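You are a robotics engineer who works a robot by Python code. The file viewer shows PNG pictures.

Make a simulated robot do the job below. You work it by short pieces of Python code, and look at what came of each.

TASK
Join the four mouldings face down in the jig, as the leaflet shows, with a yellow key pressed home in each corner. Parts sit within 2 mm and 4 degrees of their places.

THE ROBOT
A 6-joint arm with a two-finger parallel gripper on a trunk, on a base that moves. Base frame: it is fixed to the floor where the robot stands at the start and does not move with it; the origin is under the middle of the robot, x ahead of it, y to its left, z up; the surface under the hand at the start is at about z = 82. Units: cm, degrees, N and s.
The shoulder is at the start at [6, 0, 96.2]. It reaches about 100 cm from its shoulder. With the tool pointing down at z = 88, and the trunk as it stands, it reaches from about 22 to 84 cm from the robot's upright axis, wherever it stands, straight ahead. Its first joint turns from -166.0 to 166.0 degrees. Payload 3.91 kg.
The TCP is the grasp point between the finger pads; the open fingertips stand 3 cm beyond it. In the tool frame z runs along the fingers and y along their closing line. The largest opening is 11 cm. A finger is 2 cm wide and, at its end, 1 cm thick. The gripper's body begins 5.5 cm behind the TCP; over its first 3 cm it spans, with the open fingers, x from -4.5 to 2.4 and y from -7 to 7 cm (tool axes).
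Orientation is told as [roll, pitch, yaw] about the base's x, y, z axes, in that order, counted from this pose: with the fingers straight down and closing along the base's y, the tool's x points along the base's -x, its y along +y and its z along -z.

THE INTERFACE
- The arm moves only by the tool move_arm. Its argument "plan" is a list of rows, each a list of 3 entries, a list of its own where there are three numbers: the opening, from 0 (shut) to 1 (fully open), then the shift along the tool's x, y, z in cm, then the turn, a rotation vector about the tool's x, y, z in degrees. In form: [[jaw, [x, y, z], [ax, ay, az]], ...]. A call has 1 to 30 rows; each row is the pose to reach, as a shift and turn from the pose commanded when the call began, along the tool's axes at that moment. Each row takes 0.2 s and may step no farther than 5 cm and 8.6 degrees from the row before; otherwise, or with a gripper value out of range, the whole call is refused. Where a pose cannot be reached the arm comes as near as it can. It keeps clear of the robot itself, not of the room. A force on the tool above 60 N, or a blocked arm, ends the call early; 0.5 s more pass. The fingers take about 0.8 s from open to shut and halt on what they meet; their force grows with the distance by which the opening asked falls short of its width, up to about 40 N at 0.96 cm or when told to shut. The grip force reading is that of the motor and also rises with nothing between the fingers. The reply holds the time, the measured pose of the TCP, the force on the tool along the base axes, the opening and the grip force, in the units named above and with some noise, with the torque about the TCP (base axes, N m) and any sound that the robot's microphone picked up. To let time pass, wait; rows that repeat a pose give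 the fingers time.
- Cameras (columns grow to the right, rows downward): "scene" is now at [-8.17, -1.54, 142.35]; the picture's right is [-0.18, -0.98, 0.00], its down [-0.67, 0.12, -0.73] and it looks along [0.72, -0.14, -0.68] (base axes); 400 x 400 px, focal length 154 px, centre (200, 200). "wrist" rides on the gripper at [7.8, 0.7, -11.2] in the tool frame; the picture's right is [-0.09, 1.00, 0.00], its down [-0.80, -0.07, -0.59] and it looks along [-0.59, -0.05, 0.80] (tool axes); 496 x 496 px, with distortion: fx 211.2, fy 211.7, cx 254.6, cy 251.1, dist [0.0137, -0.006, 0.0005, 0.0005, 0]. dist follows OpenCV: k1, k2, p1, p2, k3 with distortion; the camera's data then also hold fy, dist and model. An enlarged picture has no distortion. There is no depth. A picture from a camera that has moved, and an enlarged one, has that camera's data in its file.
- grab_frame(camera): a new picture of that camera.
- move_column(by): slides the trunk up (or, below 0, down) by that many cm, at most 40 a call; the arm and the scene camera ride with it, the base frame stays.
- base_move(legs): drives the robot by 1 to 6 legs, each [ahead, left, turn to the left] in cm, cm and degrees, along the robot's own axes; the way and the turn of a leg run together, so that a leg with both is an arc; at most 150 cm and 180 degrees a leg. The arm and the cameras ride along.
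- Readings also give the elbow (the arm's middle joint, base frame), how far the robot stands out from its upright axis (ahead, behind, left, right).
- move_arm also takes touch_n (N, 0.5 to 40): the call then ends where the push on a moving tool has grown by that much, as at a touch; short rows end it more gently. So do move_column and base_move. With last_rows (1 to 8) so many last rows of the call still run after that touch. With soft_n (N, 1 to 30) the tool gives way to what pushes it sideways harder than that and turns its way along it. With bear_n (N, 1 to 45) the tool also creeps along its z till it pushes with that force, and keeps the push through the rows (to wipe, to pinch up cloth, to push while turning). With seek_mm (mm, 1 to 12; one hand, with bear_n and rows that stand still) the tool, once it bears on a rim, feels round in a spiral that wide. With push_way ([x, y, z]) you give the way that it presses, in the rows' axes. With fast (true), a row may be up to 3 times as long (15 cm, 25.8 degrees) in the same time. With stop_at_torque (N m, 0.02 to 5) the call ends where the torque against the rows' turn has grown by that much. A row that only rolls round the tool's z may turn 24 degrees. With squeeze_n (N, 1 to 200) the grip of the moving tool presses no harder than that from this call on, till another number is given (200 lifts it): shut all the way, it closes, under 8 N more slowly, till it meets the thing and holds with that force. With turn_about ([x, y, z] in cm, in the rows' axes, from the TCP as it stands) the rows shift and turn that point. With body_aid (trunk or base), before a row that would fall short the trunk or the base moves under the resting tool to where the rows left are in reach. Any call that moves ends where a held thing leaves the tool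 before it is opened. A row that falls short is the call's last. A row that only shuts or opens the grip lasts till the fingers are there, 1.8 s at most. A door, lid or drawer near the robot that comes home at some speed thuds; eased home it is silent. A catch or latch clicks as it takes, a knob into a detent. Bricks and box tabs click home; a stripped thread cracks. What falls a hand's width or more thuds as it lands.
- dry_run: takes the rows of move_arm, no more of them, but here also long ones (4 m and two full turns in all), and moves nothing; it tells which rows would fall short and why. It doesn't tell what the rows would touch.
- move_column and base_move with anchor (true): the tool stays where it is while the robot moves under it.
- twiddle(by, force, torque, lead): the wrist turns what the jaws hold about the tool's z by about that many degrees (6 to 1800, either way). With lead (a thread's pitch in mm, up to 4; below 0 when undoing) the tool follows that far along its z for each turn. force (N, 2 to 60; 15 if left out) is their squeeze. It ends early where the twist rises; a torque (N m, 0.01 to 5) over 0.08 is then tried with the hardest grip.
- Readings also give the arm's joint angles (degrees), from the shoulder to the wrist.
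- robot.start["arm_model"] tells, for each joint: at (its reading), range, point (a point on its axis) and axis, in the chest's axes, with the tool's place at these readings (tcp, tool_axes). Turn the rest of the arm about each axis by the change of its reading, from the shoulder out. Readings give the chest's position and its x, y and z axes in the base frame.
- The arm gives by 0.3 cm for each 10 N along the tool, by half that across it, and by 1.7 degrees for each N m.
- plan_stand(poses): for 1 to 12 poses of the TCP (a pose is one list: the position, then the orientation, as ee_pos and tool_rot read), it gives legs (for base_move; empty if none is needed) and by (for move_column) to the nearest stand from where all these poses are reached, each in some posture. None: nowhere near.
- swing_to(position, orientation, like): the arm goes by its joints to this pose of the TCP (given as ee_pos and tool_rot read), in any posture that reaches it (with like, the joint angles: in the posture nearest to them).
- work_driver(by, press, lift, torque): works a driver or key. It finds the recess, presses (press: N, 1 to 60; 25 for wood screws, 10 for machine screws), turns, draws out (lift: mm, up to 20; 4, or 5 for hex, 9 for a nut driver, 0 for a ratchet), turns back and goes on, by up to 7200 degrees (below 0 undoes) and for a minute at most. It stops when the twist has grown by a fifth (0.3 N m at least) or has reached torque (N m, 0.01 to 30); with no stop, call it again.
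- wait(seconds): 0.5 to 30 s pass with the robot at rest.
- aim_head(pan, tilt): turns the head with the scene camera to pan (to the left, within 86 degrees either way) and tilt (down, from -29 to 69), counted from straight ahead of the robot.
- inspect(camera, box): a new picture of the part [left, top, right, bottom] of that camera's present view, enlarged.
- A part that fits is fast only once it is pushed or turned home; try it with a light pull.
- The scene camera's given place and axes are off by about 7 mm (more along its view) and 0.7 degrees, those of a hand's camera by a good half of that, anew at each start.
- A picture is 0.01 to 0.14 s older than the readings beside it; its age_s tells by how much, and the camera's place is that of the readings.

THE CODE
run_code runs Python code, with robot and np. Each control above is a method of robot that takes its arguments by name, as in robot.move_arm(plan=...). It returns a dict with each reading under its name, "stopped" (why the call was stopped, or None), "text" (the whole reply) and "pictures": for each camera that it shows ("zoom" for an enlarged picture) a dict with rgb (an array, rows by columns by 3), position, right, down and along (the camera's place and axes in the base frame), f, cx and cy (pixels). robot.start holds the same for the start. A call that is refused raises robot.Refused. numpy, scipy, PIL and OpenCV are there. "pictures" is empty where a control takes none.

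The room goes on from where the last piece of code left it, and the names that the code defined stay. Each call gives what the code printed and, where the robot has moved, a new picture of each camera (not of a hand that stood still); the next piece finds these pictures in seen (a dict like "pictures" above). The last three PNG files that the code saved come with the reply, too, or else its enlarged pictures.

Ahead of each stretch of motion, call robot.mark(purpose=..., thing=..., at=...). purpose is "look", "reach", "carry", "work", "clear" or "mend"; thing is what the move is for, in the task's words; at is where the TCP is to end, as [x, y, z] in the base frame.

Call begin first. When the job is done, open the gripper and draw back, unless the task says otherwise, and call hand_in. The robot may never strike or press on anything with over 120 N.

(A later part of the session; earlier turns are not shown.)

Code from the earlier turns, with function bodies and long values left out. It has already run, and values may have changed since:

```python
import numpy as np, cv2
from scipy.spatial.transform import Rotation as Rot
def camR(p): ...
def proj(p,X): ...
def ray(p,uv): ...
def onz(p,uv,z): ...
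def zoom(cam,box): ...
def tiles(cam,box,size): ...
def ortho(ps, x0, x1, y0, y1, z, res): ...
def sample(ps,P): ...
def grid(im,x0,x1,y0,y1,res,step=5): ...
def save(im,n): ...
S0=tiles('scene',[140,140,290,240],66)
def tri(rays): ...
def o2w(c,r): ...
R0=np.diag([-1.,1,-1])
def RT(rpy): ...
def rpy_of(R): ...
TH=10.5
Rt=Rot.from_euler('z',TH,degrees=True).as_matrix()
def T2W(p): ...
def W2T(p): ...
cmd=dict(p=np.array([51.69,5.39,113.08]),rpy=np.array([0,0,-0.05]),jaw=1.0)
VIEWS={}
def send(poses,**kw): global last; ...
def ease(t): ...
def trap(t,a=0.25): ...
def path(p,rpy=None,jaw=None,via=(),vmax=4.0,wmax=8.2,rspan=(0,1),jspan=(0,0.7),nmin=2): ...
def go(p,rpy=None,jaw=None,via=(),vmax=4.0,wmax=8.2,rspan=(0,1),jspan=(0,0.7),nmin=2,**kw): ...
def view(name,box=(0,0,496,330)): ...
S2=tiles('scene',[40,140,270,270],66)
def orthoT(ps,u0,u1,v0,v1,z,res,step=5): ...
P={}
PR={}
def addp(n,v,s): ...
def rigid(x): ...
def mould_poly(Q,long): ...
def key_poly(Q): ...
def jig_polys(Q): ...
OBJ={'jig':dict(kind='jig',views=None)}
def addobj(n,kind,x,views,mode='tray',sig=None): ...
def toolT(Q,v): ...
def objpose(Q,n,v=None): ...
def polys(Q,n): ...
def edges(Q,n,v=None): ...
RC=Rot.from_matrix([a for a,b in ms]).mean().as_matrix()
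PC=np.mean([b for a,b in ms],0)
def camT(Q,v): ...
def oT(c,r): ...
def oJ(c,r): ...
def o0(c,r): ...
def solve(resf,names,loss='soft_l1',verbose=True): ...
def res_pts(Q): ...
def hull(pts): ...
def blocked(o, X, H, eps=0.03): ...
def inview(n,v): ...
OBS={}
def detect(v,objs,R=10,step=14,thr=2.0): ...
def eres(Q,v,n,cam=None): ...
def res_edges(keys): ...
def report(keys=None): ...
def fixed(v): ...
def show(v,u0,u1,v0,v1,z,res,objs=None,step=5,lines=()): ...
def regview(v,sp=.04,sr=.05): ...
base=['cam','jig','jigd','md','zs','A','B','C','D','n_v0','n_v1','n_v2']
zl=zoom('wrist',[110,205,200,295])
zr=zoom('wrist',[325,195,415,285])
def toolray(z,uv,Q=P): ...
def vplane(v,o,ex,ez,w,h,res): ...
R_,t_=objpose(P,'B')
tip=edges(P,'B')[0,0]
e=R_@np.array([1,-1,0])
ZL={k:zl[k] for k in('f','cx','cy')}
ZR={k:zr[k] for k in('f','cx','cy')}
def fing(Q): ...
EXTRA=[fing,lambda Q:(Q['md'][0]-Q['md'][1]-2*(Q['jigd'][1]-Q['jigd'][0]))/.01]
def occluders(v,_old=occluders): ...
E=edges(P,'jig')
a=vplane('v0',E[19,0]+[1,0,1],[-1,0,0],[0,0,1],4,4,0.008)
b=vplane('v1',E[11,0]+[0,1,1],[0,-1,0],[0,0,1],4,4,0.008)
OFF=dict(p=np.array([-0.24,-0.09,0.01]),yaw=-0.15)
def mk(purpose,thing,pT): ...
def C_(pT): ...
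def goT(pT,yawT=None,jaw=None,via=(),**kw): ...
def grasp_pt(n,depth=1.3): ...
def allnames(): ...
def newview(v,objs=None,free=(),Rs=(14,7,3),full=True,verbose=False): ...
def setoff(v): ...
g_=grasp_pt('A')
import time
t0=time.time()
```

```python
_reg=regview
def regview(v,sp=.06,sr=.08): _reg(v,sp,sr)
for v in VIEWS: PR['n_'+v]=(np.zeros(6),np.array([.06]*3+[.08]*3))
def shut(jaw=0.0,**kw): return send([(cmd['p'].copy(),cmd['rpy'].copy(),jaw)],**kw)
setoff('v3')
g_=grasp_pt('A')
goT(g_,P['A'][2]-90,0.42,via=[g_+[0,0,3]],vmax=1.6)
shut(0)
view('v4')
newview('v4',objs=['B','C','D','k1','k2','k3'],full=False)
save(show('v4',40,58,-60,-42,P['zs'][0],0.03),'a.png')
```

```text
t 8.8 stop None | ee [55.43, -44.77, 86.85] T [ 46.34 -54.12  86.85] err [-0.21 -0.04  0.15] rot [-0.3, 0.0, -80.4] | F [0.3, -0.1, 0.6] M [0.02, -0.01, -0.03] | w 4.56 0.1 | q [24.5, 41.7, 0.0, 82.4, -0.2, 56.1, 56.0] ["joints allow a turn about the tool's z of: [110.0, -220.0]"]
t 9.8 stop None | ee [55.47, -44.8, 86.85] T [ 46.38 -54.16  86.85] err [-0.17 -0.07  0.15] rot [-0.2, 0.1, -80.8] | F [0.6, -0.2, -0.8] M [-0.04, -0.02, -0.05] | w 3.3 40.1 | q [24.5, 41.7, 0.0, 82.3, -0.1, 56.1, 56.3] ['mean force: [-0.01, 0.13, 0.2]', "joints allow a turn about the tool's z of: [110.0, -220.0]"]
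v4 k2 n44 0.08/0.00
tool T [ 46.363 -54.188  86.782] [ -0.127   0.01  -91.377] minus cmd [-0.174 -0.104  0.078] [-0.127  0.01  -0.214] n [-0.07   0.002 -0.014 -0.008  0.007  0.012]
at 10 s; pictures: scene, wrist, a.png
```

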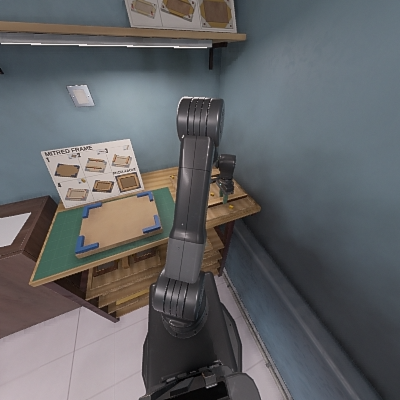

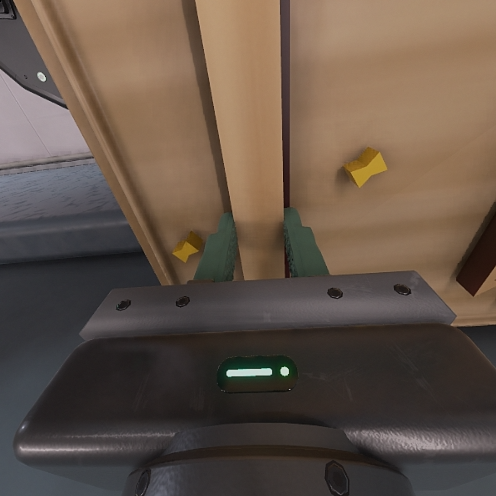

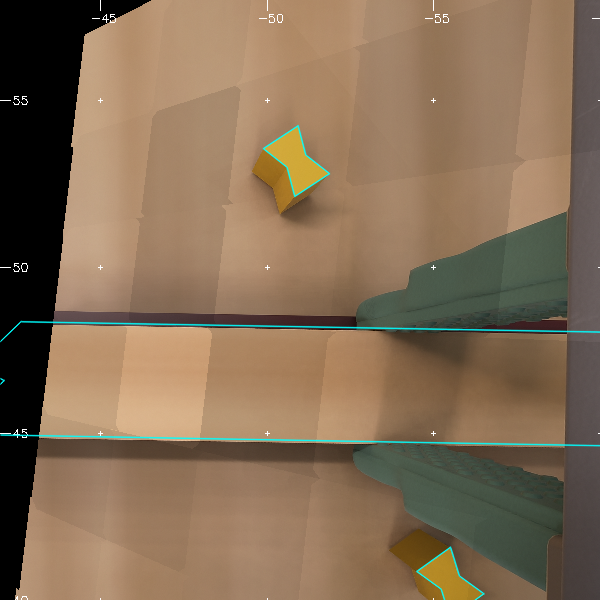

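```python
_occ=occluders
def occluders(v):
    out=[o for o in _occ(v) if o[0]!='f']; R,p=toolT(P,v); w=VIEWS[v]['w']/2
    for s in (1,-1):
        pts=[[x*k,s*(w+y),z] for x in(1,-1) for k,y,z in [(1.15,-.08,3.1),(1.15,1.2,3.1),(1.15,1.7,.5),(1.15,2.0,-6),(1.15,-.08,-6)]]
        out.append(('f',hull(np.array(pts)@R.T+p)))
    return out
OBJ['A']['views']=['v0','v1','v2','v3']
detect('v3',list(OBJ),R=3); detect('v2',list(OBJ),R=3); detect('v1',list(OBJ),R=3)
def take(n,v):
    R,t=objpose(P,n); Rv,pv=toolT(P,v); Rv=Rv@R0
    x=np.r_[Rv.T@(t-pv),Rot.from_matrix(Rv.T@R).as_euler('xyz',degrees=True)]
    return x
addobj('Ah','long',take('A','v4'),['v4'],'hand',[.01,.3,.3,1,1,1])
newview('v4',free=['Ah'],Rs=(12,6,3),verbose=True)
print(take('A','v4'))
d=ray(S2[0] | dict(f=154.4,cx=200,cy=200),[129.7,139]); o=W2T(S2[0]['position']); d=W2T(d); print('leaflet top',o+d*(-15.5-o[1])/d[1])
def place_pose(side,gap=0.03):
    R,t=objpose(P,'jig'); a,b=P['jigd'][:2]-0.3-gap
    o,yaw={'far':([a,0],180),'near':([-a,0],0),'left':([0,b],-90),'right':([0,-b],90)}[side]
    return R@Rot.from_euler('z',yaw,degrees=True).as_matrix(),t+R@np.r_[o,0.9]
def tool_for(side,h,gap=0.03):
    R,t=place_pose(side,gap); x=P[h]
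    yaw=np.degrees(np.arctan2(R[1,0],R[0,0]))-x[5]; yaw=(yaw+150)%360-150
    return t-Rot.from_euler('z',yaw,degrees=True).apply(x[:3]),yaw
pT,yT=tool_for('far','Ah'); print(pT,yT)
mk('carry','first long moulding',pT)
here=toolT(P,'v4')[1]
goT(here+[0,0.6,5],None,0,via=[here+[0,0,3]],vmax=2)
view('v5')
addobj('Ah2','long',np.r_[take('A','v4')[0],P['Ah'][1:]],['v5'],'hand',[.01,.3,.3,1,1,1])
newview('v5',free=['Ah2'],full=False); print(P['Ah'],P['Ah2'])
save(show('v5',40,58,-60,-42,objpose(P,'Ah2','v5')[1][2],0.04,objs=['Ah2']),'a.png')
```

```text
cam [-0.15  -0.236  0.005  0.504  0.183  0.263] +- [0.072 0.025 0.119 0.044 0.05  0.101]
jigd [12.333 15.333  1.667  6.34 ] +- [0.022 0.027 0.004 0.012]
md [29.969 23.969  3.408  2.548  0.379  0.921  0.686] +- [0.048 0.044 0.006 0.007 0.007 0.004 0.007]
zs [85.034 84.353] +- [0.144 0.144]
kd [0.903 0.656 0.354] +- [0.002 0.003 0.003]
A [ 44.759 -54.116  -0.967] +- [0.042 0.084 0.098]
Ah [-0.003 -1.702 -1.774  0.082 -0.131 90.4  ] +- [0.01  0.021 0.132 0.22  0.998 0.104]
B [ 64.348 -47.939  -0.066] +- [0.048 0.102 0.097]
C [ 70.051 -54.501  -0.159] +- [0.055 0.118 0.101]
D [ 79.263 -48.8   179.44 ] +- [0.066 0.125 0.115]
jig [53.49  -1.217 86.309  0.     0.    -0.004] +- [0.079 0.053 0.149 0.01  0.01  0.093]
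k1 [ 47.958 -35.416 -62.723] +- [0.038 0.067 0.316]
k2 [ 53.509 -51.086  33.341] +- [0.041 0.091 0.171]
k3 [ 40.206 -55.955  35.674] +- [0.046 0.082 0.308]
n_v0 [-0.004  0.018 -0.018 -0.03   0.032 -0.044] +- [0.049 0.048 0.035 0.044 0.049 0.04 ]
n_v1 [ 0.009 -0.021 -0.027  0.071 -0.007  0.035] +- [0.039 0.041 0.033 0.045 0.049 0.04 ]
n_v2 [-0.057  0.018  0.032  0.01   0.041 -0.02 ] +- [0.034 0.035 0.032 0.052 0.05  0.04 ]
n_v3 [ 0.091 -0.01   0.028 -0.027 -0.004 -0.008] +- [0.036 0.036 0.032 0.057 0.049 0.04 ]
n_v4 [-0.038 -0.003 -0.012 -0.008  0.01   0.032] +- [0.037 0.036 0.034 0.074 0.069 0.05 ]
v4 B n1 0.06/0.00 | v4 k2 n44 0.06/0.00 | v4 k3 n24 0.05/0.00 | v4 Ah n30 0.04/0.00
tool T [ 46.395 -54.193  86.784] [ -0.131   0.01  -91.357] minus cmd [-0.142 -0.103  0.08 ] [-0.131  0.01  -0.195] n [-0.038 -0.003 -0.012 -0.008  0.01   0.032]
[-0.03818382 -1.63391937 -1.75346267 -0.01113215 -0.13097611 90.39009359]
leaflet top [ 37.50870828 -15.5        126.63892078]
[63.79176439 -1.2023404  88.98330329] 89.59583034381819
t 11.0 stop None | ee [55.4, -44.33, 91.82] T [ 46.39 -53.68  91.82] err [-0.09 -0.17  0.01] rot [-0.1, 0.1, -80.7] | F [0.3, -0.3, -1.7] M [-0.02, 0.01, -0.03] | w 3.3 39.4 | q [24.0, 37.1, 0.0, 80.5, 0.0, 62.4, 56.7] ["joints allow a turn about the tool's z of: [110.0, -230.0]"]
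v5 B n33 0.07/0.00 | v5 C n8 0.13/0.00 | v5 k2 n32 0.08/0.00 | v5 k3 n19 0.05/0.00 | v5 Ah2 n29 0.04/0.00
tool T [ 46.374 -53.633  91.767] [ -0.062   0.012 -91.345] minus cmd [-0.119 -0.121 -0.039] [-0.062  0.012 -0.183] n [ 0.007  0.003  0.003  0.008  0.005 -0.066]
[-0.00319071 -1.70216571 -1.77418141  0.08220827 -0.13091812 90.40019435] [-0.03818384 -1.70110297 -1.78211755  0.10494768 -0.12917433 90.39429162]
at 11 s; pictures: scene, wrist, a.png
```

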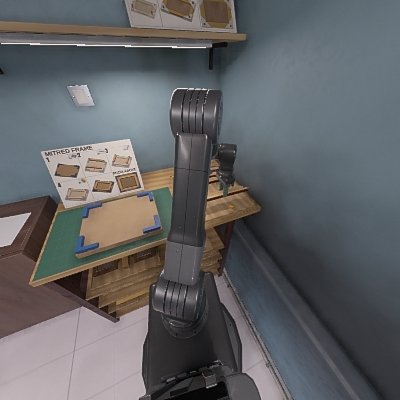

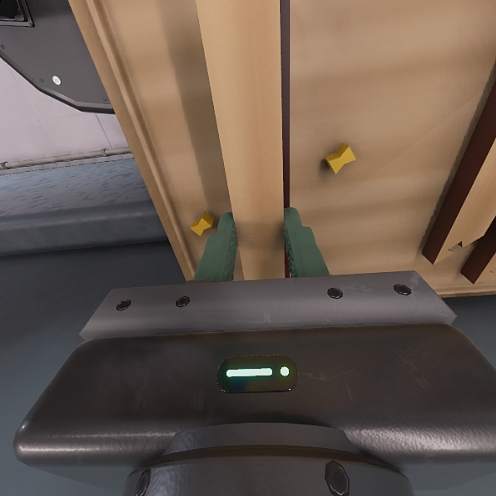

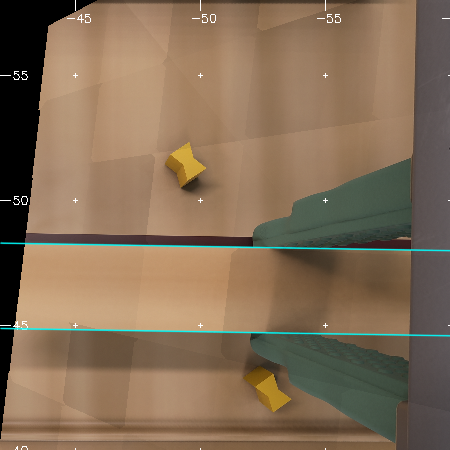

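```python
d0=ray(S0[0] | dict(f=561.6,cx=290.9,cy=290.9),[146,50]); d2=ray(S2[0] | dict(f=154.4,cx=200,cy=200),[129.6,139.0])
X,e=tri([(S0[0]['position'],d0),(S2[0]['position'],d2)]); print('top',W2T(X),e)
print('foot',W2T(onz(S0[0] | dict(f=561.6,cx=290.9,cy=290.9),[189,226],82)))
setoff('v5')
pT,yT=tool_for('far','Ah2')
ps=path(C_(pT+[0,0,3.2]),yT+TH,0,via=[C_([47,-35,97]),C_([52,-8,97]),C_(pT+[-1,0,6])],wmax=8.3,rspan=(0,.95))
print(len(ps))
for p,a,j in ps:
    q=W2T(p); d=Rot.from_euler('z',a[2]-TH,degrees=True).apply([[15,-1.7,0],[-15,-1.7,0]])+q
    print(q.round(1),round(a[2]),d[:,:2].round(0).tolist())
send(ps,dry=True)
```

```text
top [ 92.22907369 -12.33502519 107.16735716] [0.027, 0.027]
foot [ 74.89684556 -12.49564619  82.        ]
27
[ 46.5 -53.3  91.9] -80 [[45.0, -68.0], [45.0, -38.0]]
[ 46.5 -52.7  92. ] -76 [[46.0, -68.0], [44.0, -38.0]]
[ 46.6 -51.7  92.3] -71 [[47.0, -67.0], [43.0, -37.0]]
[ 46.7 -50.3  92.6] -63 [[49.0, -65.0], [41.0, -36.0]]
[ 46.8 -48.4  93.1] -55 [[51.0, -63.0], [39.0, -35.0]]
[ 47.  -46.1  93.5] -47 [[54.0, -60.0], [37.0, -34.0]]
[ 47.3 -43.4  94. ] -39 [[56.0, -56.0], [36.0, -33.0]]
[ 47.6 -40.6  94.4] -30 [[58.0, -52.0], [35.0, -32.0]]
[ 48.  -37.8  94.8] -22 [[60.0, -47.0], [34.0, -31.0]]
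[ 48.5 -35.   95.1] -14 [[61.0, -43.0], [34.0, -30.0]]
[ 49.  -32.2  95.4] -5 [[63.0, -38.0], [34.0, -30.0]]
[ 49.6 -29.4  95.6] 3 [[64.0, -33.0], [35.0, -29.0]]
[ 50.3 -26.6  95.8] 11 [[65.0, -28.0], [35.0, -29.0]]
[ 51.1 -23.9  95.9] 19 [[66.0, -23.0], [37.0, -28.0]]
[ 51.9 -21.1  95.9] 28 [[67.0, -18.0], [38.0, -27.0]]
[ 52.8 -18.4  96. ] 36 [[67.0, -13.0], [40.0, -26.0]]
[ 53.8 -15.8  95.9] 44 [[67.0, -9.0], [42.0, -26.0]]
[ 54.9 -13.1  95.8] 53 [[67.0, -4.0], [45.0, -24.0]]
[ 56.2 -10.6  95.6] 61 [[67.0, -0.0], [48.0, -23.0]]
[57.6 -8.1 95.4] 69 [[67.0, 4.0], [51.0, -22.0]]
[59.  -5.8 95. ] 77 [[66.0, 7.0], [55.0, -20.0]]
[60.4 -4.  94.6] 86 [[66.0, 10.0], [58.0, -19.0]]
[61.7 -2.6 94. ] 93 [[65.0, 12.0], [61.0, -18.0]]
[62.7 -1.7 93.5] 97 [[65.0, 13.0], [64.0, -17.0]]
[63.5 -1.2 92.9] 100 [[65.0, 14.0], [65.0, -16.0]]
[63.8 -1.1 92.4] 100 [[66.0, 14.0], [65.0, -16.0]]
[63.9 -1.1 92.2] 100 [[66.0, 14.0], [66.0, -16.0]]
every row is in reach
at 11 s; pictures: scene, wrist
```

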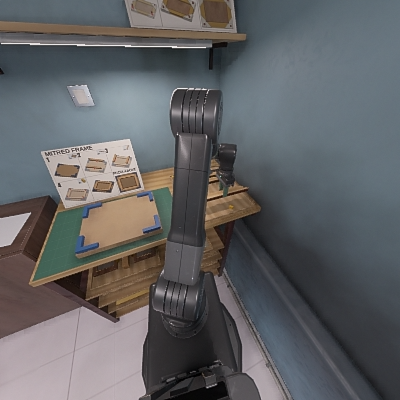

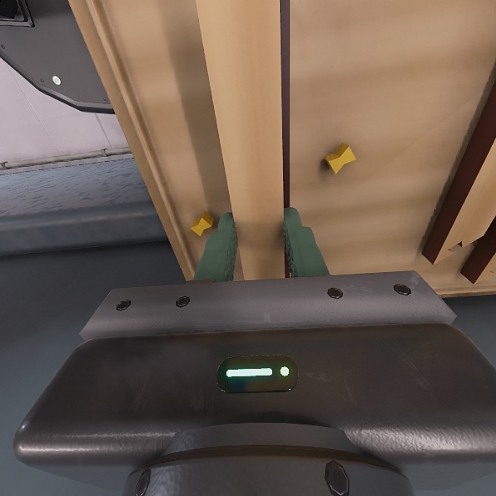

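```python
OFF['yaw']=-0.1
goT(pT+[0,0,4.5],yT,0,via=[[47,-35,97],[52,-8,97.5],pT+[-1,0,7]],wmax=8.3,rspan=(0,.95))
OBJ['Ah2']['views'].append('v6')
view('v6'); regview('v6')
save(show('v6',38,72,-20,18,P['jig'][2],0.04,objs=['jig']),'a.png')
```

```text
t 17.4 stop None | ee [63.09, 10.41, 93.7] T [63.93 -1.26 93.7 ] err [ 0.03 -0.19  0.17] rot [0.3, 0.0, 99.9] | F [0.5, -0.4, -1.8] M [-0.01, 0.0, -0.03] | w 3.3 40.1 | q [-34.4, 43.8, 0.0, 65.3, 0.2, 71.1, -65.7] ["joints allow a turn about the tool's z of: [230.0, -100.0]"]
at 17 s; pictures: scene, wrist, a.png
```

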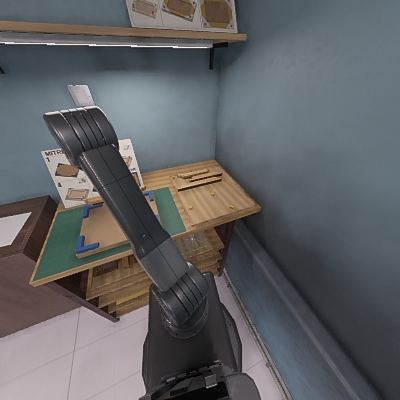

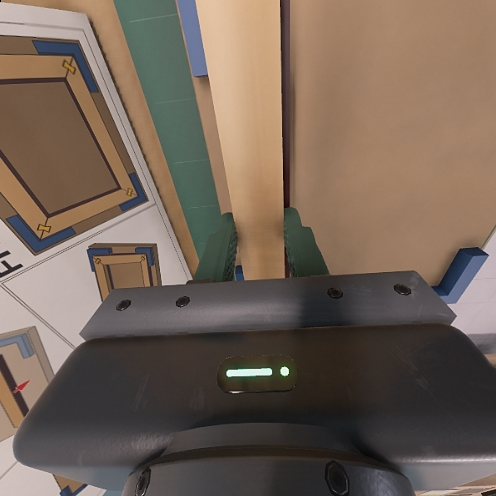

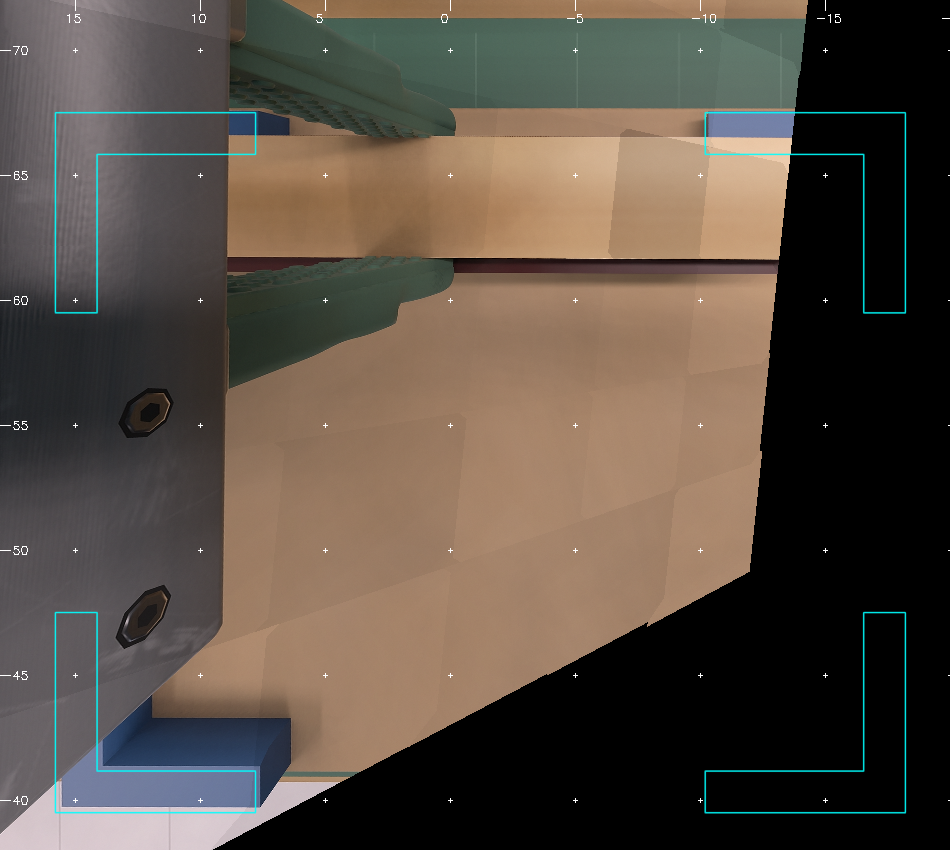

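```python
newview('v6',objs=['jig','Ah2'],Rs=(16,10,5,3),verbose=True)
print(P['Ah2'],take('A','v4'))
print(tool_for('far','Ah2'))
save(show('v6',38,72,-20,18,P['jig'][2],0.04,objs=['jig','Ah2']),'a.png')
ei,xs=OBS[('v6','jig')]; print(ei,eres(P,'v6','jig').round(1))
```

```text
cam [-0.163 -0.231  0.022  0.493  0.174  0.31 ] +- [0.036 0.021 0.084 0.038 0.047 0.064]
jigd [12.347 15.348  1.668  6.347] +- [0.017 0.02  0.003 0.009]
md [29.983 23.981  3.41   2.549  0.379  0.921  0.687] +- [0.039 0.037 0.005 0.006 0.006 0.004 0.006]
zs [84.999 84.314] +- [0.098 0.097]
kd [0.904 0.656 0.354] +- [0.002 0.003 0.003]
A [ 44.757 -54.138  -0.996] +- [0.036 0.048 0.061]
Ah [-0.003 -1.702 -1.796  0.072 -0.126 90.353] +- [0.01  0.019 0.094 0.219 0.998 0.07 ]
Ah2 [-0.038 -1.7   -1.808  0.172 -0.123 90.342] +- [0.01  0.019 0.093 0.17  0.998 0.067]
B [ 64.358 -47.969  -0.087] +- [0.039 0.05  0.063]
C [ 70.06  -54.537  -0.184] +- [0.046 0.06  0.068]
D [ 79.279 -48.838 179.419] +- [0.052 0.063 0.088]
jig [53.523 -1.225 86.246 -0.    -0.001 -0.029] +- [0.038 0.033 0.097 0.01  0.01  0.055]
k1 [ 47.967 -35.432 -62.755] +- [0.028 0.034 0.306]
k2 [ 53.513 -51.111  33.315] +- [0.035 0.047 0.138]
k3 [ 40.201 -55.977  35.652] +- [0.039 0.049 0.256]
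n_v0 [ 0.003  0.031 -0.027 -0.043  0.031 -0.023] +- [0.045 0.044 0.032 0.04  0.047 0.035]
n_v1 [ 0.011 -0.028 -0.036  0.061 -0.005  0.057] +- [0.036 0.035 0.029 0.041 0.047 0.034]
n_v2 [-0.055  0.019  0.024  0.011  0.05  -0.002] +- [0.03  0.031 0.028 0.049 0.046 0.035]
n_v3 [ 0.089 -0.013  0.016 -0.024  0.005  0.01 ] +- [0.031 0.031 0.027 0.055 0.044 0.035]
n_v4 [-0.039 -0.007 -0.027 -0.01   0.018  0.05 ] +- [0.032 0.031 0.028 0.074 0.068 0.046]
n_v5 [ 0.005  0.    -0.01   0.01   0.013 -0.047] +- [0.031 0.031 0.027 0.059 0.046 0.038]
n_v6 [-0.011 -0.001  0.063  0.009  0.065 -0.053] +- [0.045 0.052 0.034 0.078 0.055 0.039]
v6 jig n30 0.14/0.03 | v6 Ah2 n29 0.15/0.00
tool T [63.901 -1.231 93.693] [ 0.241 -0.046 89.308] minus cmd [-0.002 -0.164  0.163] [ 0.241 -0.046 -0.393] n [-0.011 -0.001  0.063  0.009  0.065 -0.053]
[-0.03818394 -1.700179   -1.8078755   0.17173369 -0.12324903 90.34213917] [-0.02008271 -1.6333478  -1.77440836 -0.0085736  -0.13802706 90.34232204]
(array([63.83970235, -1.18215767, 88.9545324 ]), np.float64(89.62898773025296))
[ 1  2  7  7  7  7  8  8  8  8  8  8  8  8 12 12 12 12 13 13 13 13 13 13 14 14 14 14 14 14] [-0.1  2.1 -0.6 -0.4  0.1  0.6 -0.3 -0.1 -0.  -0.1  0.   0.1  0.1  0.3  0.1  0.2  0.2  0.3 -0.2 -0.1 -0.2 -0.1 -0.1 -0.1  0.   0.1  0.1  0.1  0.2  0.2]
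at 17 s; pictures: a.png
```

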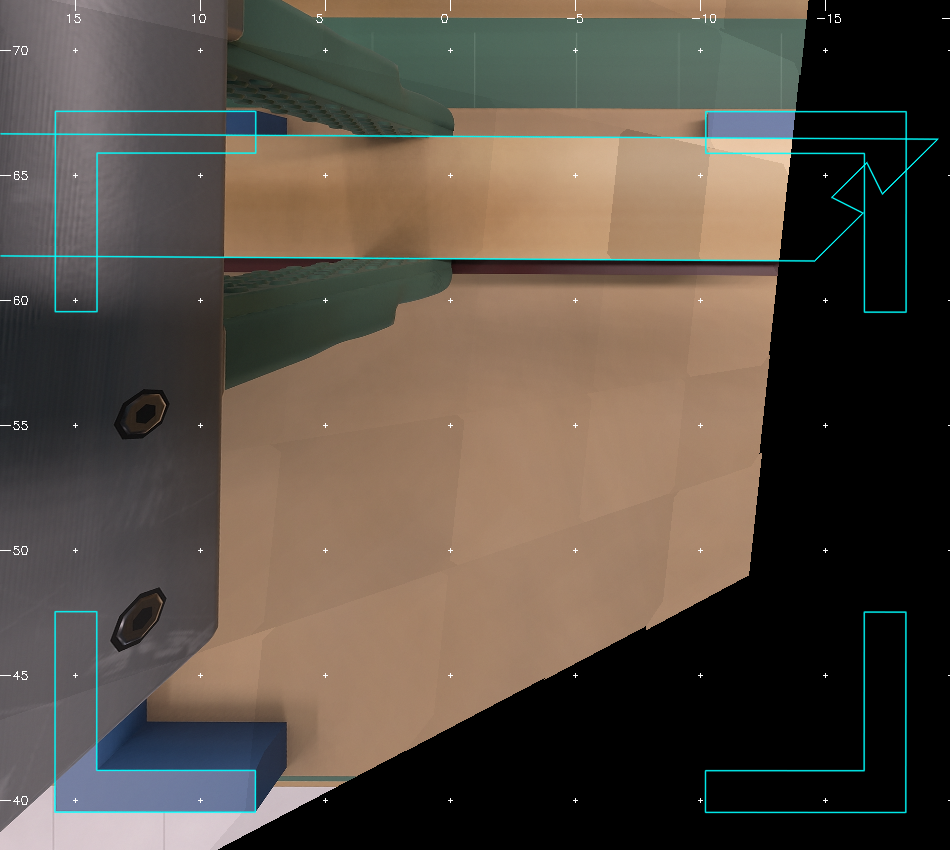

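```python
P['Ah2'][0]=PR['Ah2'][0][0]=take('A','v4')[0]
setoff('v6'); OFF['yaw']=-0.3
pT,yT=tool_for('far','Ah2',gap=0.06)
goT(pT+[0,0,1.8],yT,0,vmax=1.2)
OBJ['Ah2']['views'].append('v7')
newview('v7',objs=['jig','Ah2'],full=False)
print(pT,yT)
save(show('v7',38,72,-20,18,P['jig'][2],0.06,objs=['jig','Ah2']),'a.png')
```

```text
t 18.5 stop None | ee [62.72, 10.49, 90.68] T [63.58 -1.12 90.68] err [-0.24 -0.12  0.09] rot [0.0, 0.2, 100.4] | F [-0.2, 0.4, -1.7] M [0.02, -0.01, 0.01] | w 3.3 40.0 | q [-34.6, 45.3, 0.0, 67.9, -0.2, 66.8, -65.8] ["joints allow a turn about the tool's z of: [230.0, -100.0]"]
v7 jig n16 0.06/0.00 | v7 Ah2 n29 0.17/0.00
tool T [63.666 -1.158 90.661] [ 0.006  0.11  89.88 ] minus cmd [-0.15  -0.149  0.07 ] [ 0.006  0.11  -0.049] n [ 0.066 -0.075  0.025 -0.019 -0.012  0.014]
[63.80958515 -1.2002434  88.95453197] 89.62898773025296
at 19 s; pictures: scene, wrist, a.png
```

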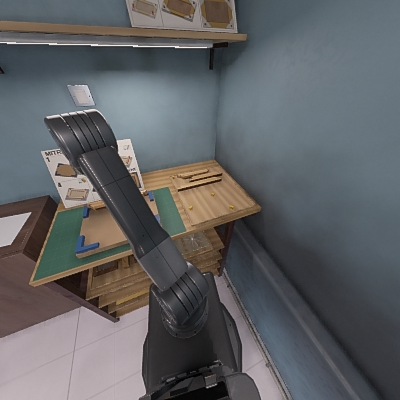

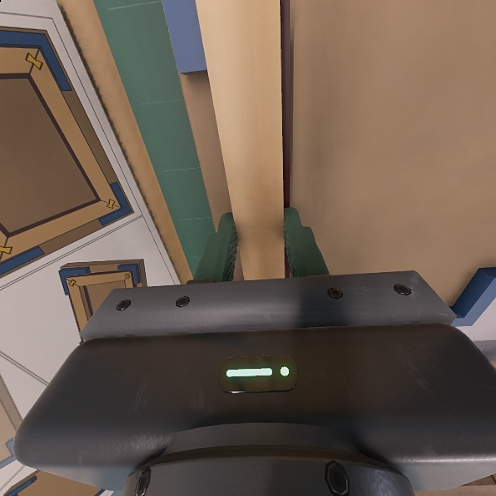

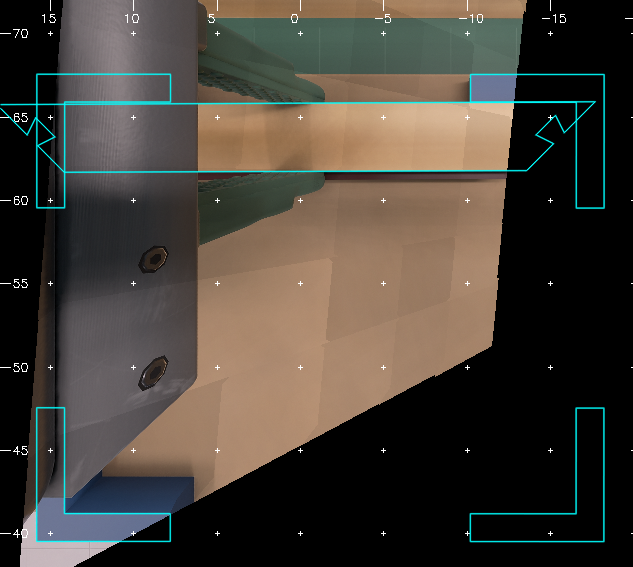

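```python
setoff('v7'); OFF['yaw']=-0.08
pT,yT=tool_for('far','Ah2',gap=0.03)
goT(pT+[0,0,-0.2],yT,0,via=[pT+[0,0,1.0]],vmax=0.35,touch_n=6)
OBJ['Ah2']['views'].append('v8')
newview('v8',objs=['jig','Ah2'],full=False)
print(pT,yT)
save(show('v8',59,69,-14,4,P['jig'][2],0.02,objs=['jig']),'a.png')
```

```text
t 20.7 stop stopped in row 8: the force on the tool changed by as much as was asked; the commanded pose now lies on the row's line, as far along as the tool got | ee [63.08, 10.52, 88.93] T [63.94 -1.15 88.93] err [-0.06 -0.08  0.25] rot [-0.1, 0.0, 100.3] | F [-1.5, 0.0, 1.4] M [0.1, 0.0, -0.02] | w 3.3 40.1 | q [-34.4, 46.7, 0.0, 68.3, 0.0, 64.9, -66.0] ["joints allow a turn about the tool's z of: [230.0, -100.0]", "stopped in row 8: the force on the tool changed by as much as was asked; the commanded pose now lies on the row's line, as far along as the tool got"]
v8 jig n17 0.03/0.00 | v8 Ah2 n28 1.13/0.18
tool T [63.874 -1.237 88.956] [-0.02   0.007 89.799] minus cmd [-0.05  -0.096  0.026] [-0.02   0.007  0.09 ] n [ 0.023 -0.059  0.013 -0.009 -0.004 -0.001]
[63.83958514 -1.20025852 88.9545324 ] 89.62898773025296
at 21 s; pictures: scene, wrist, a.png
```

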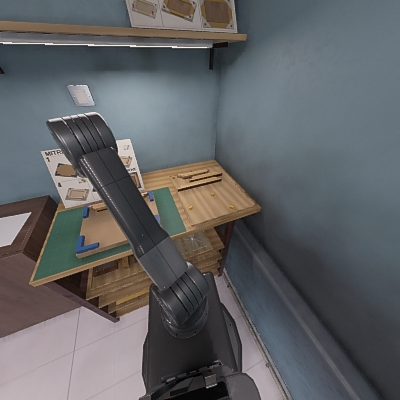

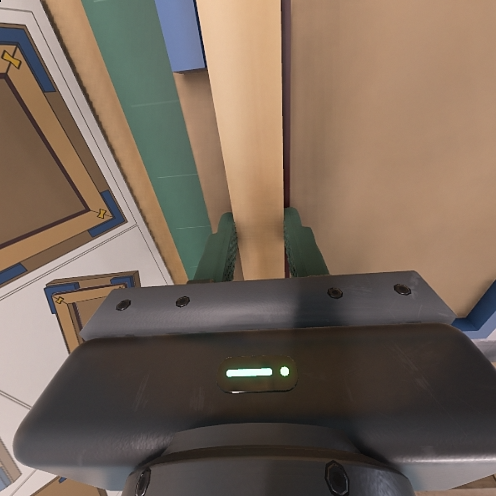

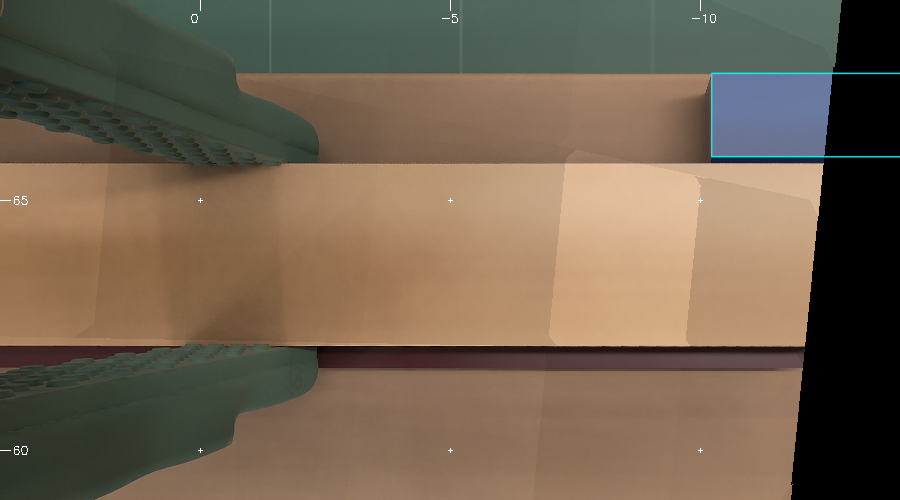

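```python
cmd['p']=np.r_[C_(pT)[:2],88.93-0.05]
_send=send
def send(poses,**kw):
    p0=cmd['p'].copy(); r=_send(poses,**kw)
    if r is not None and r['stopped'] and "on the row's line" in r['stopped']:
        X=np.array([p0]+[p[0] for p in poses]); s=np.linspace(0,len(X)-1,2000); X=np.stack([np.interp(s,np.arange(len(X)),X[:,i]) for i in range(3)],1)
        cmd['p']=X[np.linalg.norm(X-(np.array(r['ee_pos'])-OFF['p']),axis=1).argmin()]
    return r
OFF['p']=np.array([-0.12,-0.13,0.05]); OFF['yaw']=-0.12
mk('clear','first long moulding',pT+[0,0,3])
shut(0.46)
g_=grasp_pt('B')
mk('reach','second long moulding',g_)
goT(g_+[0,3.5,10.5],P['B'][2]+90,0.46,via=[pT+[0,0,12],pT+[0,0,14],g_+[0,12,15]],vmax=4.2)
newview('v9',objs=['B','C','D','k1','k2','k3','jig'])
save(show('v9',60,84,-58,-28,P['zs'][1],0.03),'a.png')
```

```text
t 21.4 stop None | ee [62.94, 10.53, 88.93] T [63.81 -1.12 88.93] err [-0.2  -0.07  0.05] rot [0.0, 0.1, 100.3] | F [0.0, -0.4, -0.6] M [-0.02, -0.02, 0.04] | w 5.04 0.1 | q [-34.5, 46.9, 0.0, 68.0, 0.0, 65.2, -65.9] ['mean force: [0.15, -0.37, 0.22]', "joints allow a turn about the tool's z of: [230.0, -100.0]"]
t 25.8 stop None | ee [72.9, -31.55, 97.29] T [ 65.93 -44.31  97.29] err [-0.28  0.01  0.14] rot [0.0, 0.0, 100.3] | F [0.0, -0.3, 0.3] M [-0.01, 0.02, 0.03] | w 5.04 0.1 | q [7.0, 47.8, 0.0, 51.6, 0.0, 80.5, -107.4] ["joints allow a turn about the tool's z of: [280.0, -60.0]"]
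v9 B n55 0.10/0.00 | v9 C n51 0.08/0.00 | v9 D n99 0.09/0.00 | v9 k1 n16 0.13/0.00 | v9 k2 n33 0.05/0.00
tool T [ 66.007 -44.336  97.284] [ 0.117 -0.029 89.797] minus cmd [-0.2   -0.007  0.135] [ 0.117 -0.029 -0.235] n [ 0.029 -0.014  0.055  0.039  0.052 -0.003]
at 26 s; pictures: scene, wrist, a.png
```

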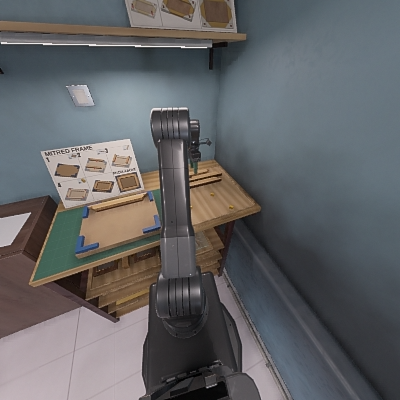

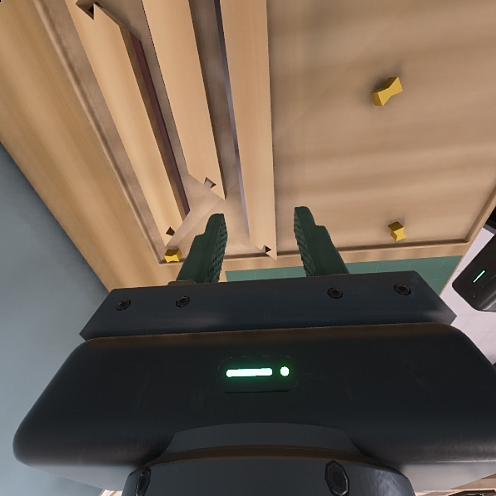

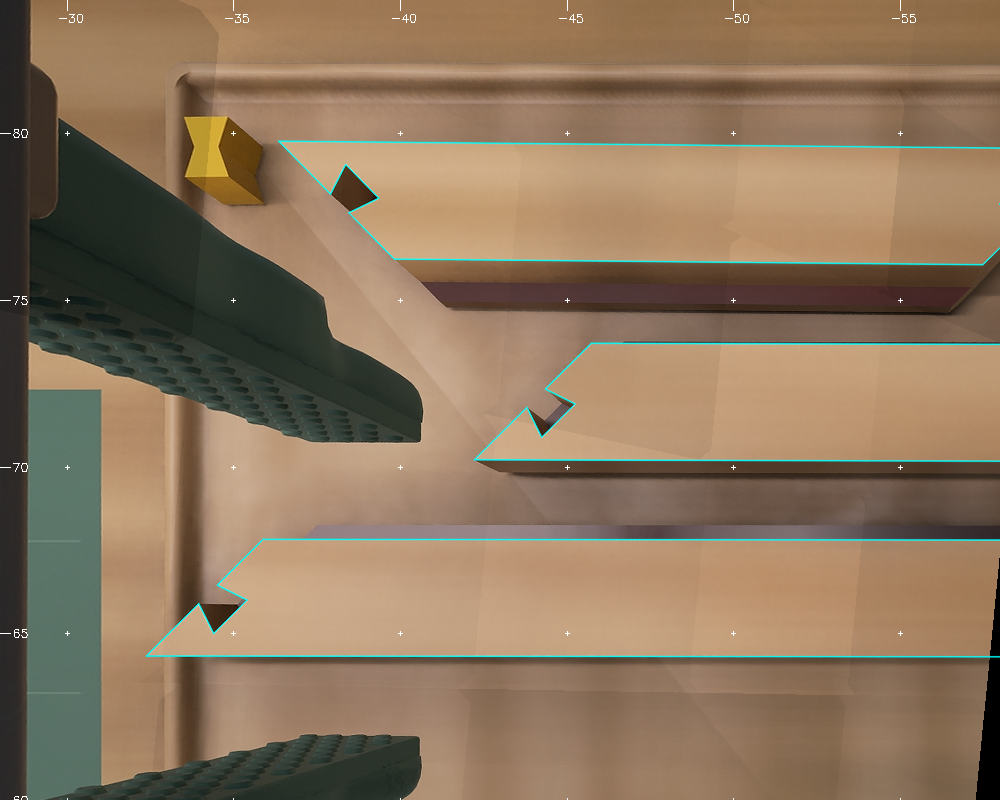

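```python
addobj('k4','key',[79.6,-34.17,1],None); detect('v9',['k4'],R=5); solve(res_edges([('v9','k4')]),['k4'])
zs_=zoom('scene',[78,180,162,264])
OFF['p']=np.array([-0.19,-0.05,0.09]); OFF['yaw']=-0.18
g_=grasp_pt('B')
goT(g_+[0,0,2.0],P['B'][2]+90-0.3,0.41,via=[g_+[0,0,6]],vmax=2.5)
newview('v10',objs=['B','C','D','k1','k2','k3','k4'],full=False); print(g_,P['B'])
save(zs_['rgb'],'a.png')
```

```text
k4 [ 79.595 -34.19    0.857] +- [0.013 0.012 0.923]
t 27.4 stop None | ee [73.75, -35.25, 88.65] T [ 66.09 -48.1   88.65] err [-0.11 -0.21 -0.  ] rot [0.1, -0.1, 100.3] | F [0.2, -0.8, -0.1] M [-0.03, -0.02, 0.01] | w 4.43 0.0 | q [10.2, 54.6, 0.0, 53.5, 0.1, 71.9, -110.6] ["joints allow a turn about the tool's z of: [280.0, -60.0]"]
v10 B n39 0.16/0.00 | v10 C n31 0.07/0.00 | v10 D n99 0.11/0.00 | v10 k2 n40 0.05/0.00
tool T [ 66.031 -47.943  88.677] [ 0.    -0.102 89.862] minus cmd [-0.197 -0.065  0.026] [ 0.    -0.102  0.035] n [-0.073  0.085  0.043  0.016 -0.07   0.068]
[ 66.04072945 -47.92945517  86.7410714 ] [ 64.33771748 -47.92790475  -0.05216175]
at 27 s; pictures: scene, wrist, a.png
```

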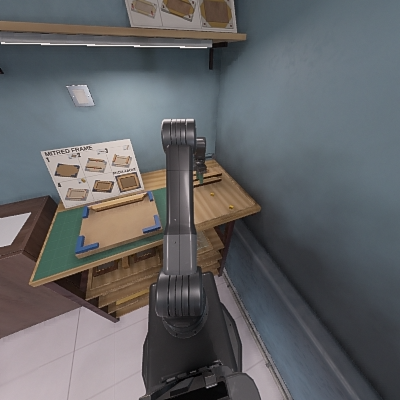

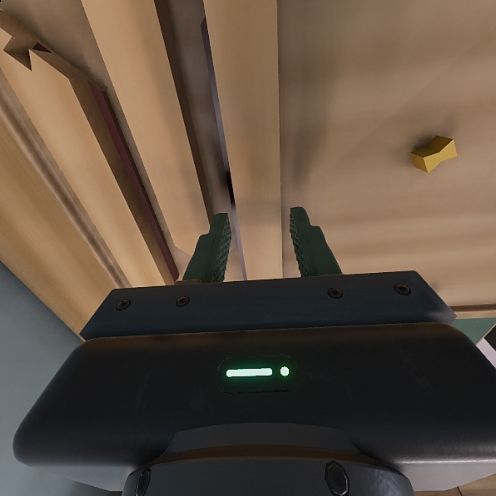

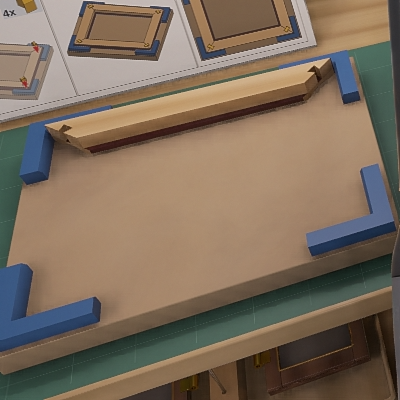

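```python
OFF['p']=np.array([-0.19,-0.06,0.04])
goT(g_,P['B'][2]+90-0.4,0.41,vmax=1.0)
shut(0)
OBJ['B']['views']=[v for v in VIEWS]
newview('v11',objs=['C','D','k1','k2','k3','k4'],full=False)
addobj('Bh','long',take('B','v11'),['v11'],'hand',[.01,.3,.3,1,1,1])
newview('v11',objs=['C','D','k1','k2','k3','k4','Bh'],free=['Bh'],full=False); print(take('B','v11'),P['Bh'])
save(show('v11',60,76,-60,-42,P['zs'][0],0.04),'a.png')
```

```text
t 28.2 stop None | ee [73.85, -35.17, 86.79] T [ 66.2  -48.04  86.79] err [-0.01 -0.14  0.09] rot [0.1, -0.1, 100.3] | F [0.7, 0.6, 0.1] M [0.02, 0.02, -0.01] | w 4.43 0.1 | q [10.1, 55.8, 0.0, 54.4, 0.1, 69.9, -110.6] ["joints allow a turn about the tool's z of: [280.0, -60.0]"]
t 29.2 stop None | ee [73.85, -35.16, 86.76] T [ 66.21 -48.03  86.76] err [-0.01 -0.13  0.06] rot [0.2, -0.2, 100.3] | F [-0.5, -0.2, 0.6] M [-0.04, -0.05, 0.01] | w 3.31 40.4 | q [10.1, 55.8, 0.0, 54.3, 0.1, 70.0, -110.6] ['mean force: [-0.19, -0.25, 0.06]', "joints allow a turn about the tool's z of: [280.0, -60.0]"]
v11 C n32 0.06/0.00 | v11 D n57 0.07/0.00 | v11 k2 n45 0.07/0.00
tool T [ 66.079 -47.902  86.775] [ 0.214 -0.191 89.846] minus cmd [-0.158 -0.026  0.074] [ 0.214 -0.191  0.118] n [-0.099  0.065 -0.037  0.067  0.088  0.044]
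v11 C n32 0.06/0.00 | v11 D n57 0.07/0.00 | v11 k2 n45 0.07/0.00 | v11 Bh n31 0.11/0.00
tool T [ 66.079 -47.902  86.775] [ 0.214 -0.191 89.846] minus cmd [-0.158 -0.026  0.074] [ 0.214 -0.191  0.118] n [-0.099  0.065 -0.037  0.067  0.088  0.044]
[ -0.03643473   1.73423414  -1.74017664  -0.19184745  -0.21333392 -89.8983662 ] [ -0.03643502   1.70565183  -1.77395427  -0.47374248  -0.20096059 -89.95417111]
at 29 s; pictures: scene, wrist, a.png
```

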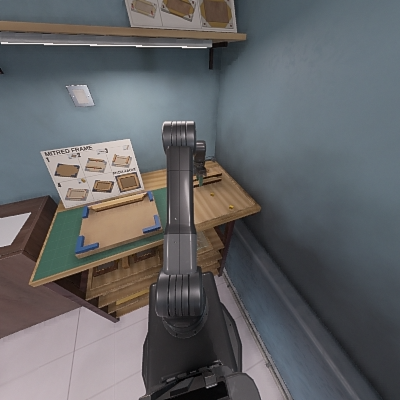

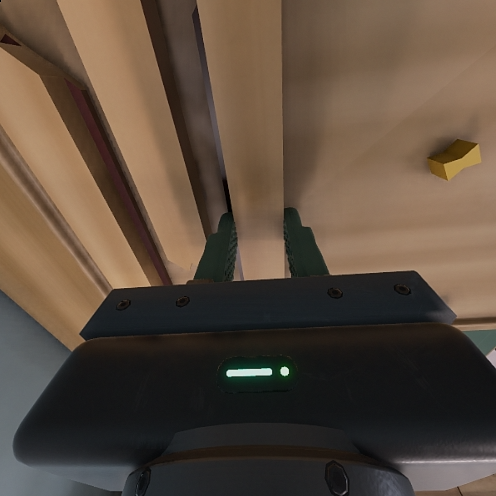

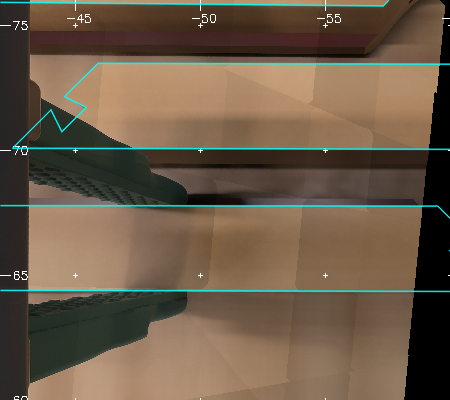

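```python
addp('zj',[P['jig'][2]+0.9],[0.3])
EXTRA.append(lambda Q:(Q['zj'][0]-Q['jig'][2]-0.9)/0.03)
class Since:
    def __init__(s,a,b=10**6): s.a=a; s.b=b
    def __contains__(s,v): return s.a<=int(v[1:])<=s.b
addobj('Aj','long',[65.56,-1.24,180],Since(9),'jig')
pT,yT=tool_for('near','Bh',gap=0.08); print(pT,yT)
OFF['p']=np.array([-0.12,-0.13,0.08]); OFF['yaw']=-0.1
mk('carry','second long moulding',pT)
goT(pT+[0,0,3.2],yT,0,via=[g_+[0,0,10],g_+[-1,1,14],pT+[2,-6,8]],vmax=4,rspan=(.3,1))
OBJ['Bh']['views']=Since(11)
newview('v12',objs=['jig','Bh'],full=False)
detect('v12',['Aj'],R=5); solve(res_edges([('v12','Aj')]),['Aj']); report([('v12','Aj')])
save(show('v12',36,70,-20,18,P['jig'][2],0.05,objs=['jig','Aj']),'a.png')
```

```text
[43.23661714 -1.18057216 88.96043401] 89.94822611678256
t 34.3 stop None | ee [42.7, 6.73, 92.13] T [43.21 -1.16 92.13] err [-0.15 -0.12  0.05] rot [0.1, -0.1, 100.3] | F [-0.9, -0.3, -1.3] M [0.0, 0.0, 0.0] | w 3.31 40.0 | q [-46.5, 23.7, 0.0, 101.7, 0.0, 54.6, -54.0] ["joints allow a turn about the tool's z of: [220.0, -110.0]"]
v12 jig n14 0.05/0.00 | v12 Bh n32 0.20/0.00
tool T [43.245 -1.162 92.169] [ 0.043 -0.044 89.737] minus cmd [-0.115 -0.11   0.089] [ 0.043 -0.044 -0.311] n [-0.016  0.046 -0.001  0.009  0.003 -0.006]
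Aj [ 65.642  -1.24  179.864] +- [0.007 2.    0.088]
v12 Aj n17 0.30/0.00
at 34 s; pictures: scene, wrist, a.png
```

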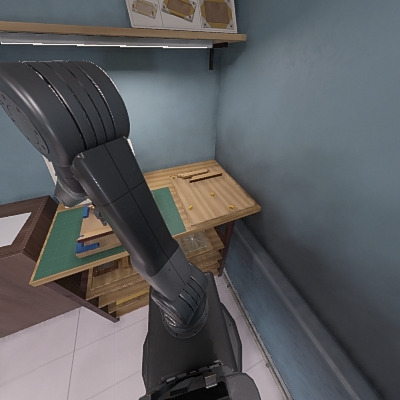

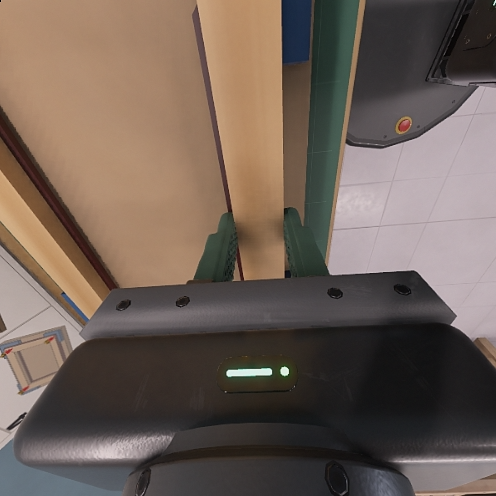

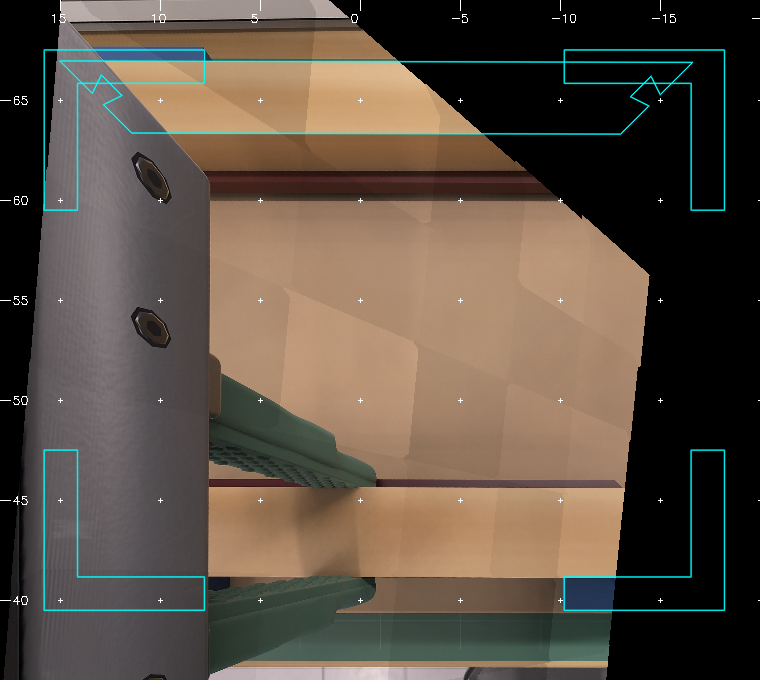

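```python
OFF['p']=np.array([-0.13,-0.12,0.07]); OFF['yaw']=-0.15
pT,yT=tool_for('near','Bh',gap=0.03)
goT(pT+[0,0,-0.2],yT,0,via=[pT+[0.08,0,1.6],pT+[0.08,0,1.0]],vmax=0.45,touch_n=6)
newview('v13',objs=['jig','Bh'],free=['Bh'],full=False)
print(pT,yT,P['Bh'],objpose(P,'Bh','v13')[1])
save(show('v13',37,47,-14,4,P['jig'][2],0.025,objs=['jig']),'a.png')
```

```text
t 36.7 stop None | ee [42.74, 6.65, 88.86] T [43.24 -1.25 88.86] err [-0.07 -0.18  0.17] rot [0.0, 0.9, 100.3] | F [-0.7, -0.3, 3.9] M [-0.38, -0.02, 0.02] | w 3.31 40.0 | q [-46.8, 27.2, 0.0, 103.5, -0.7, 49.8, -53.3] ["joints allow a turn about the tool's z of: [220.0, -110.0]"]
v13 jig n20 0.06/0.00 | v13 Bh n30 0.04/0.00
tool T [43.186 -1.186 88.955] [ 0.038  0.394 89.857] minus cmd [-0.129 -0.125  0.264] [ 0.038  0.394 -0.241] n [-0.028 -0.029  0.062 -0.022  0.012 -0.004]
[43.18661714 -1.18056697 88.96043302] 89.94822611678256 [ -0.03643429   1.7038089   -1.77974634   0.61648067  -0.19651503 -90.05718779] [41.48135319 -1.23025168 87.17619949]
at 37 s; pictures: scene, wrist, a.png
```

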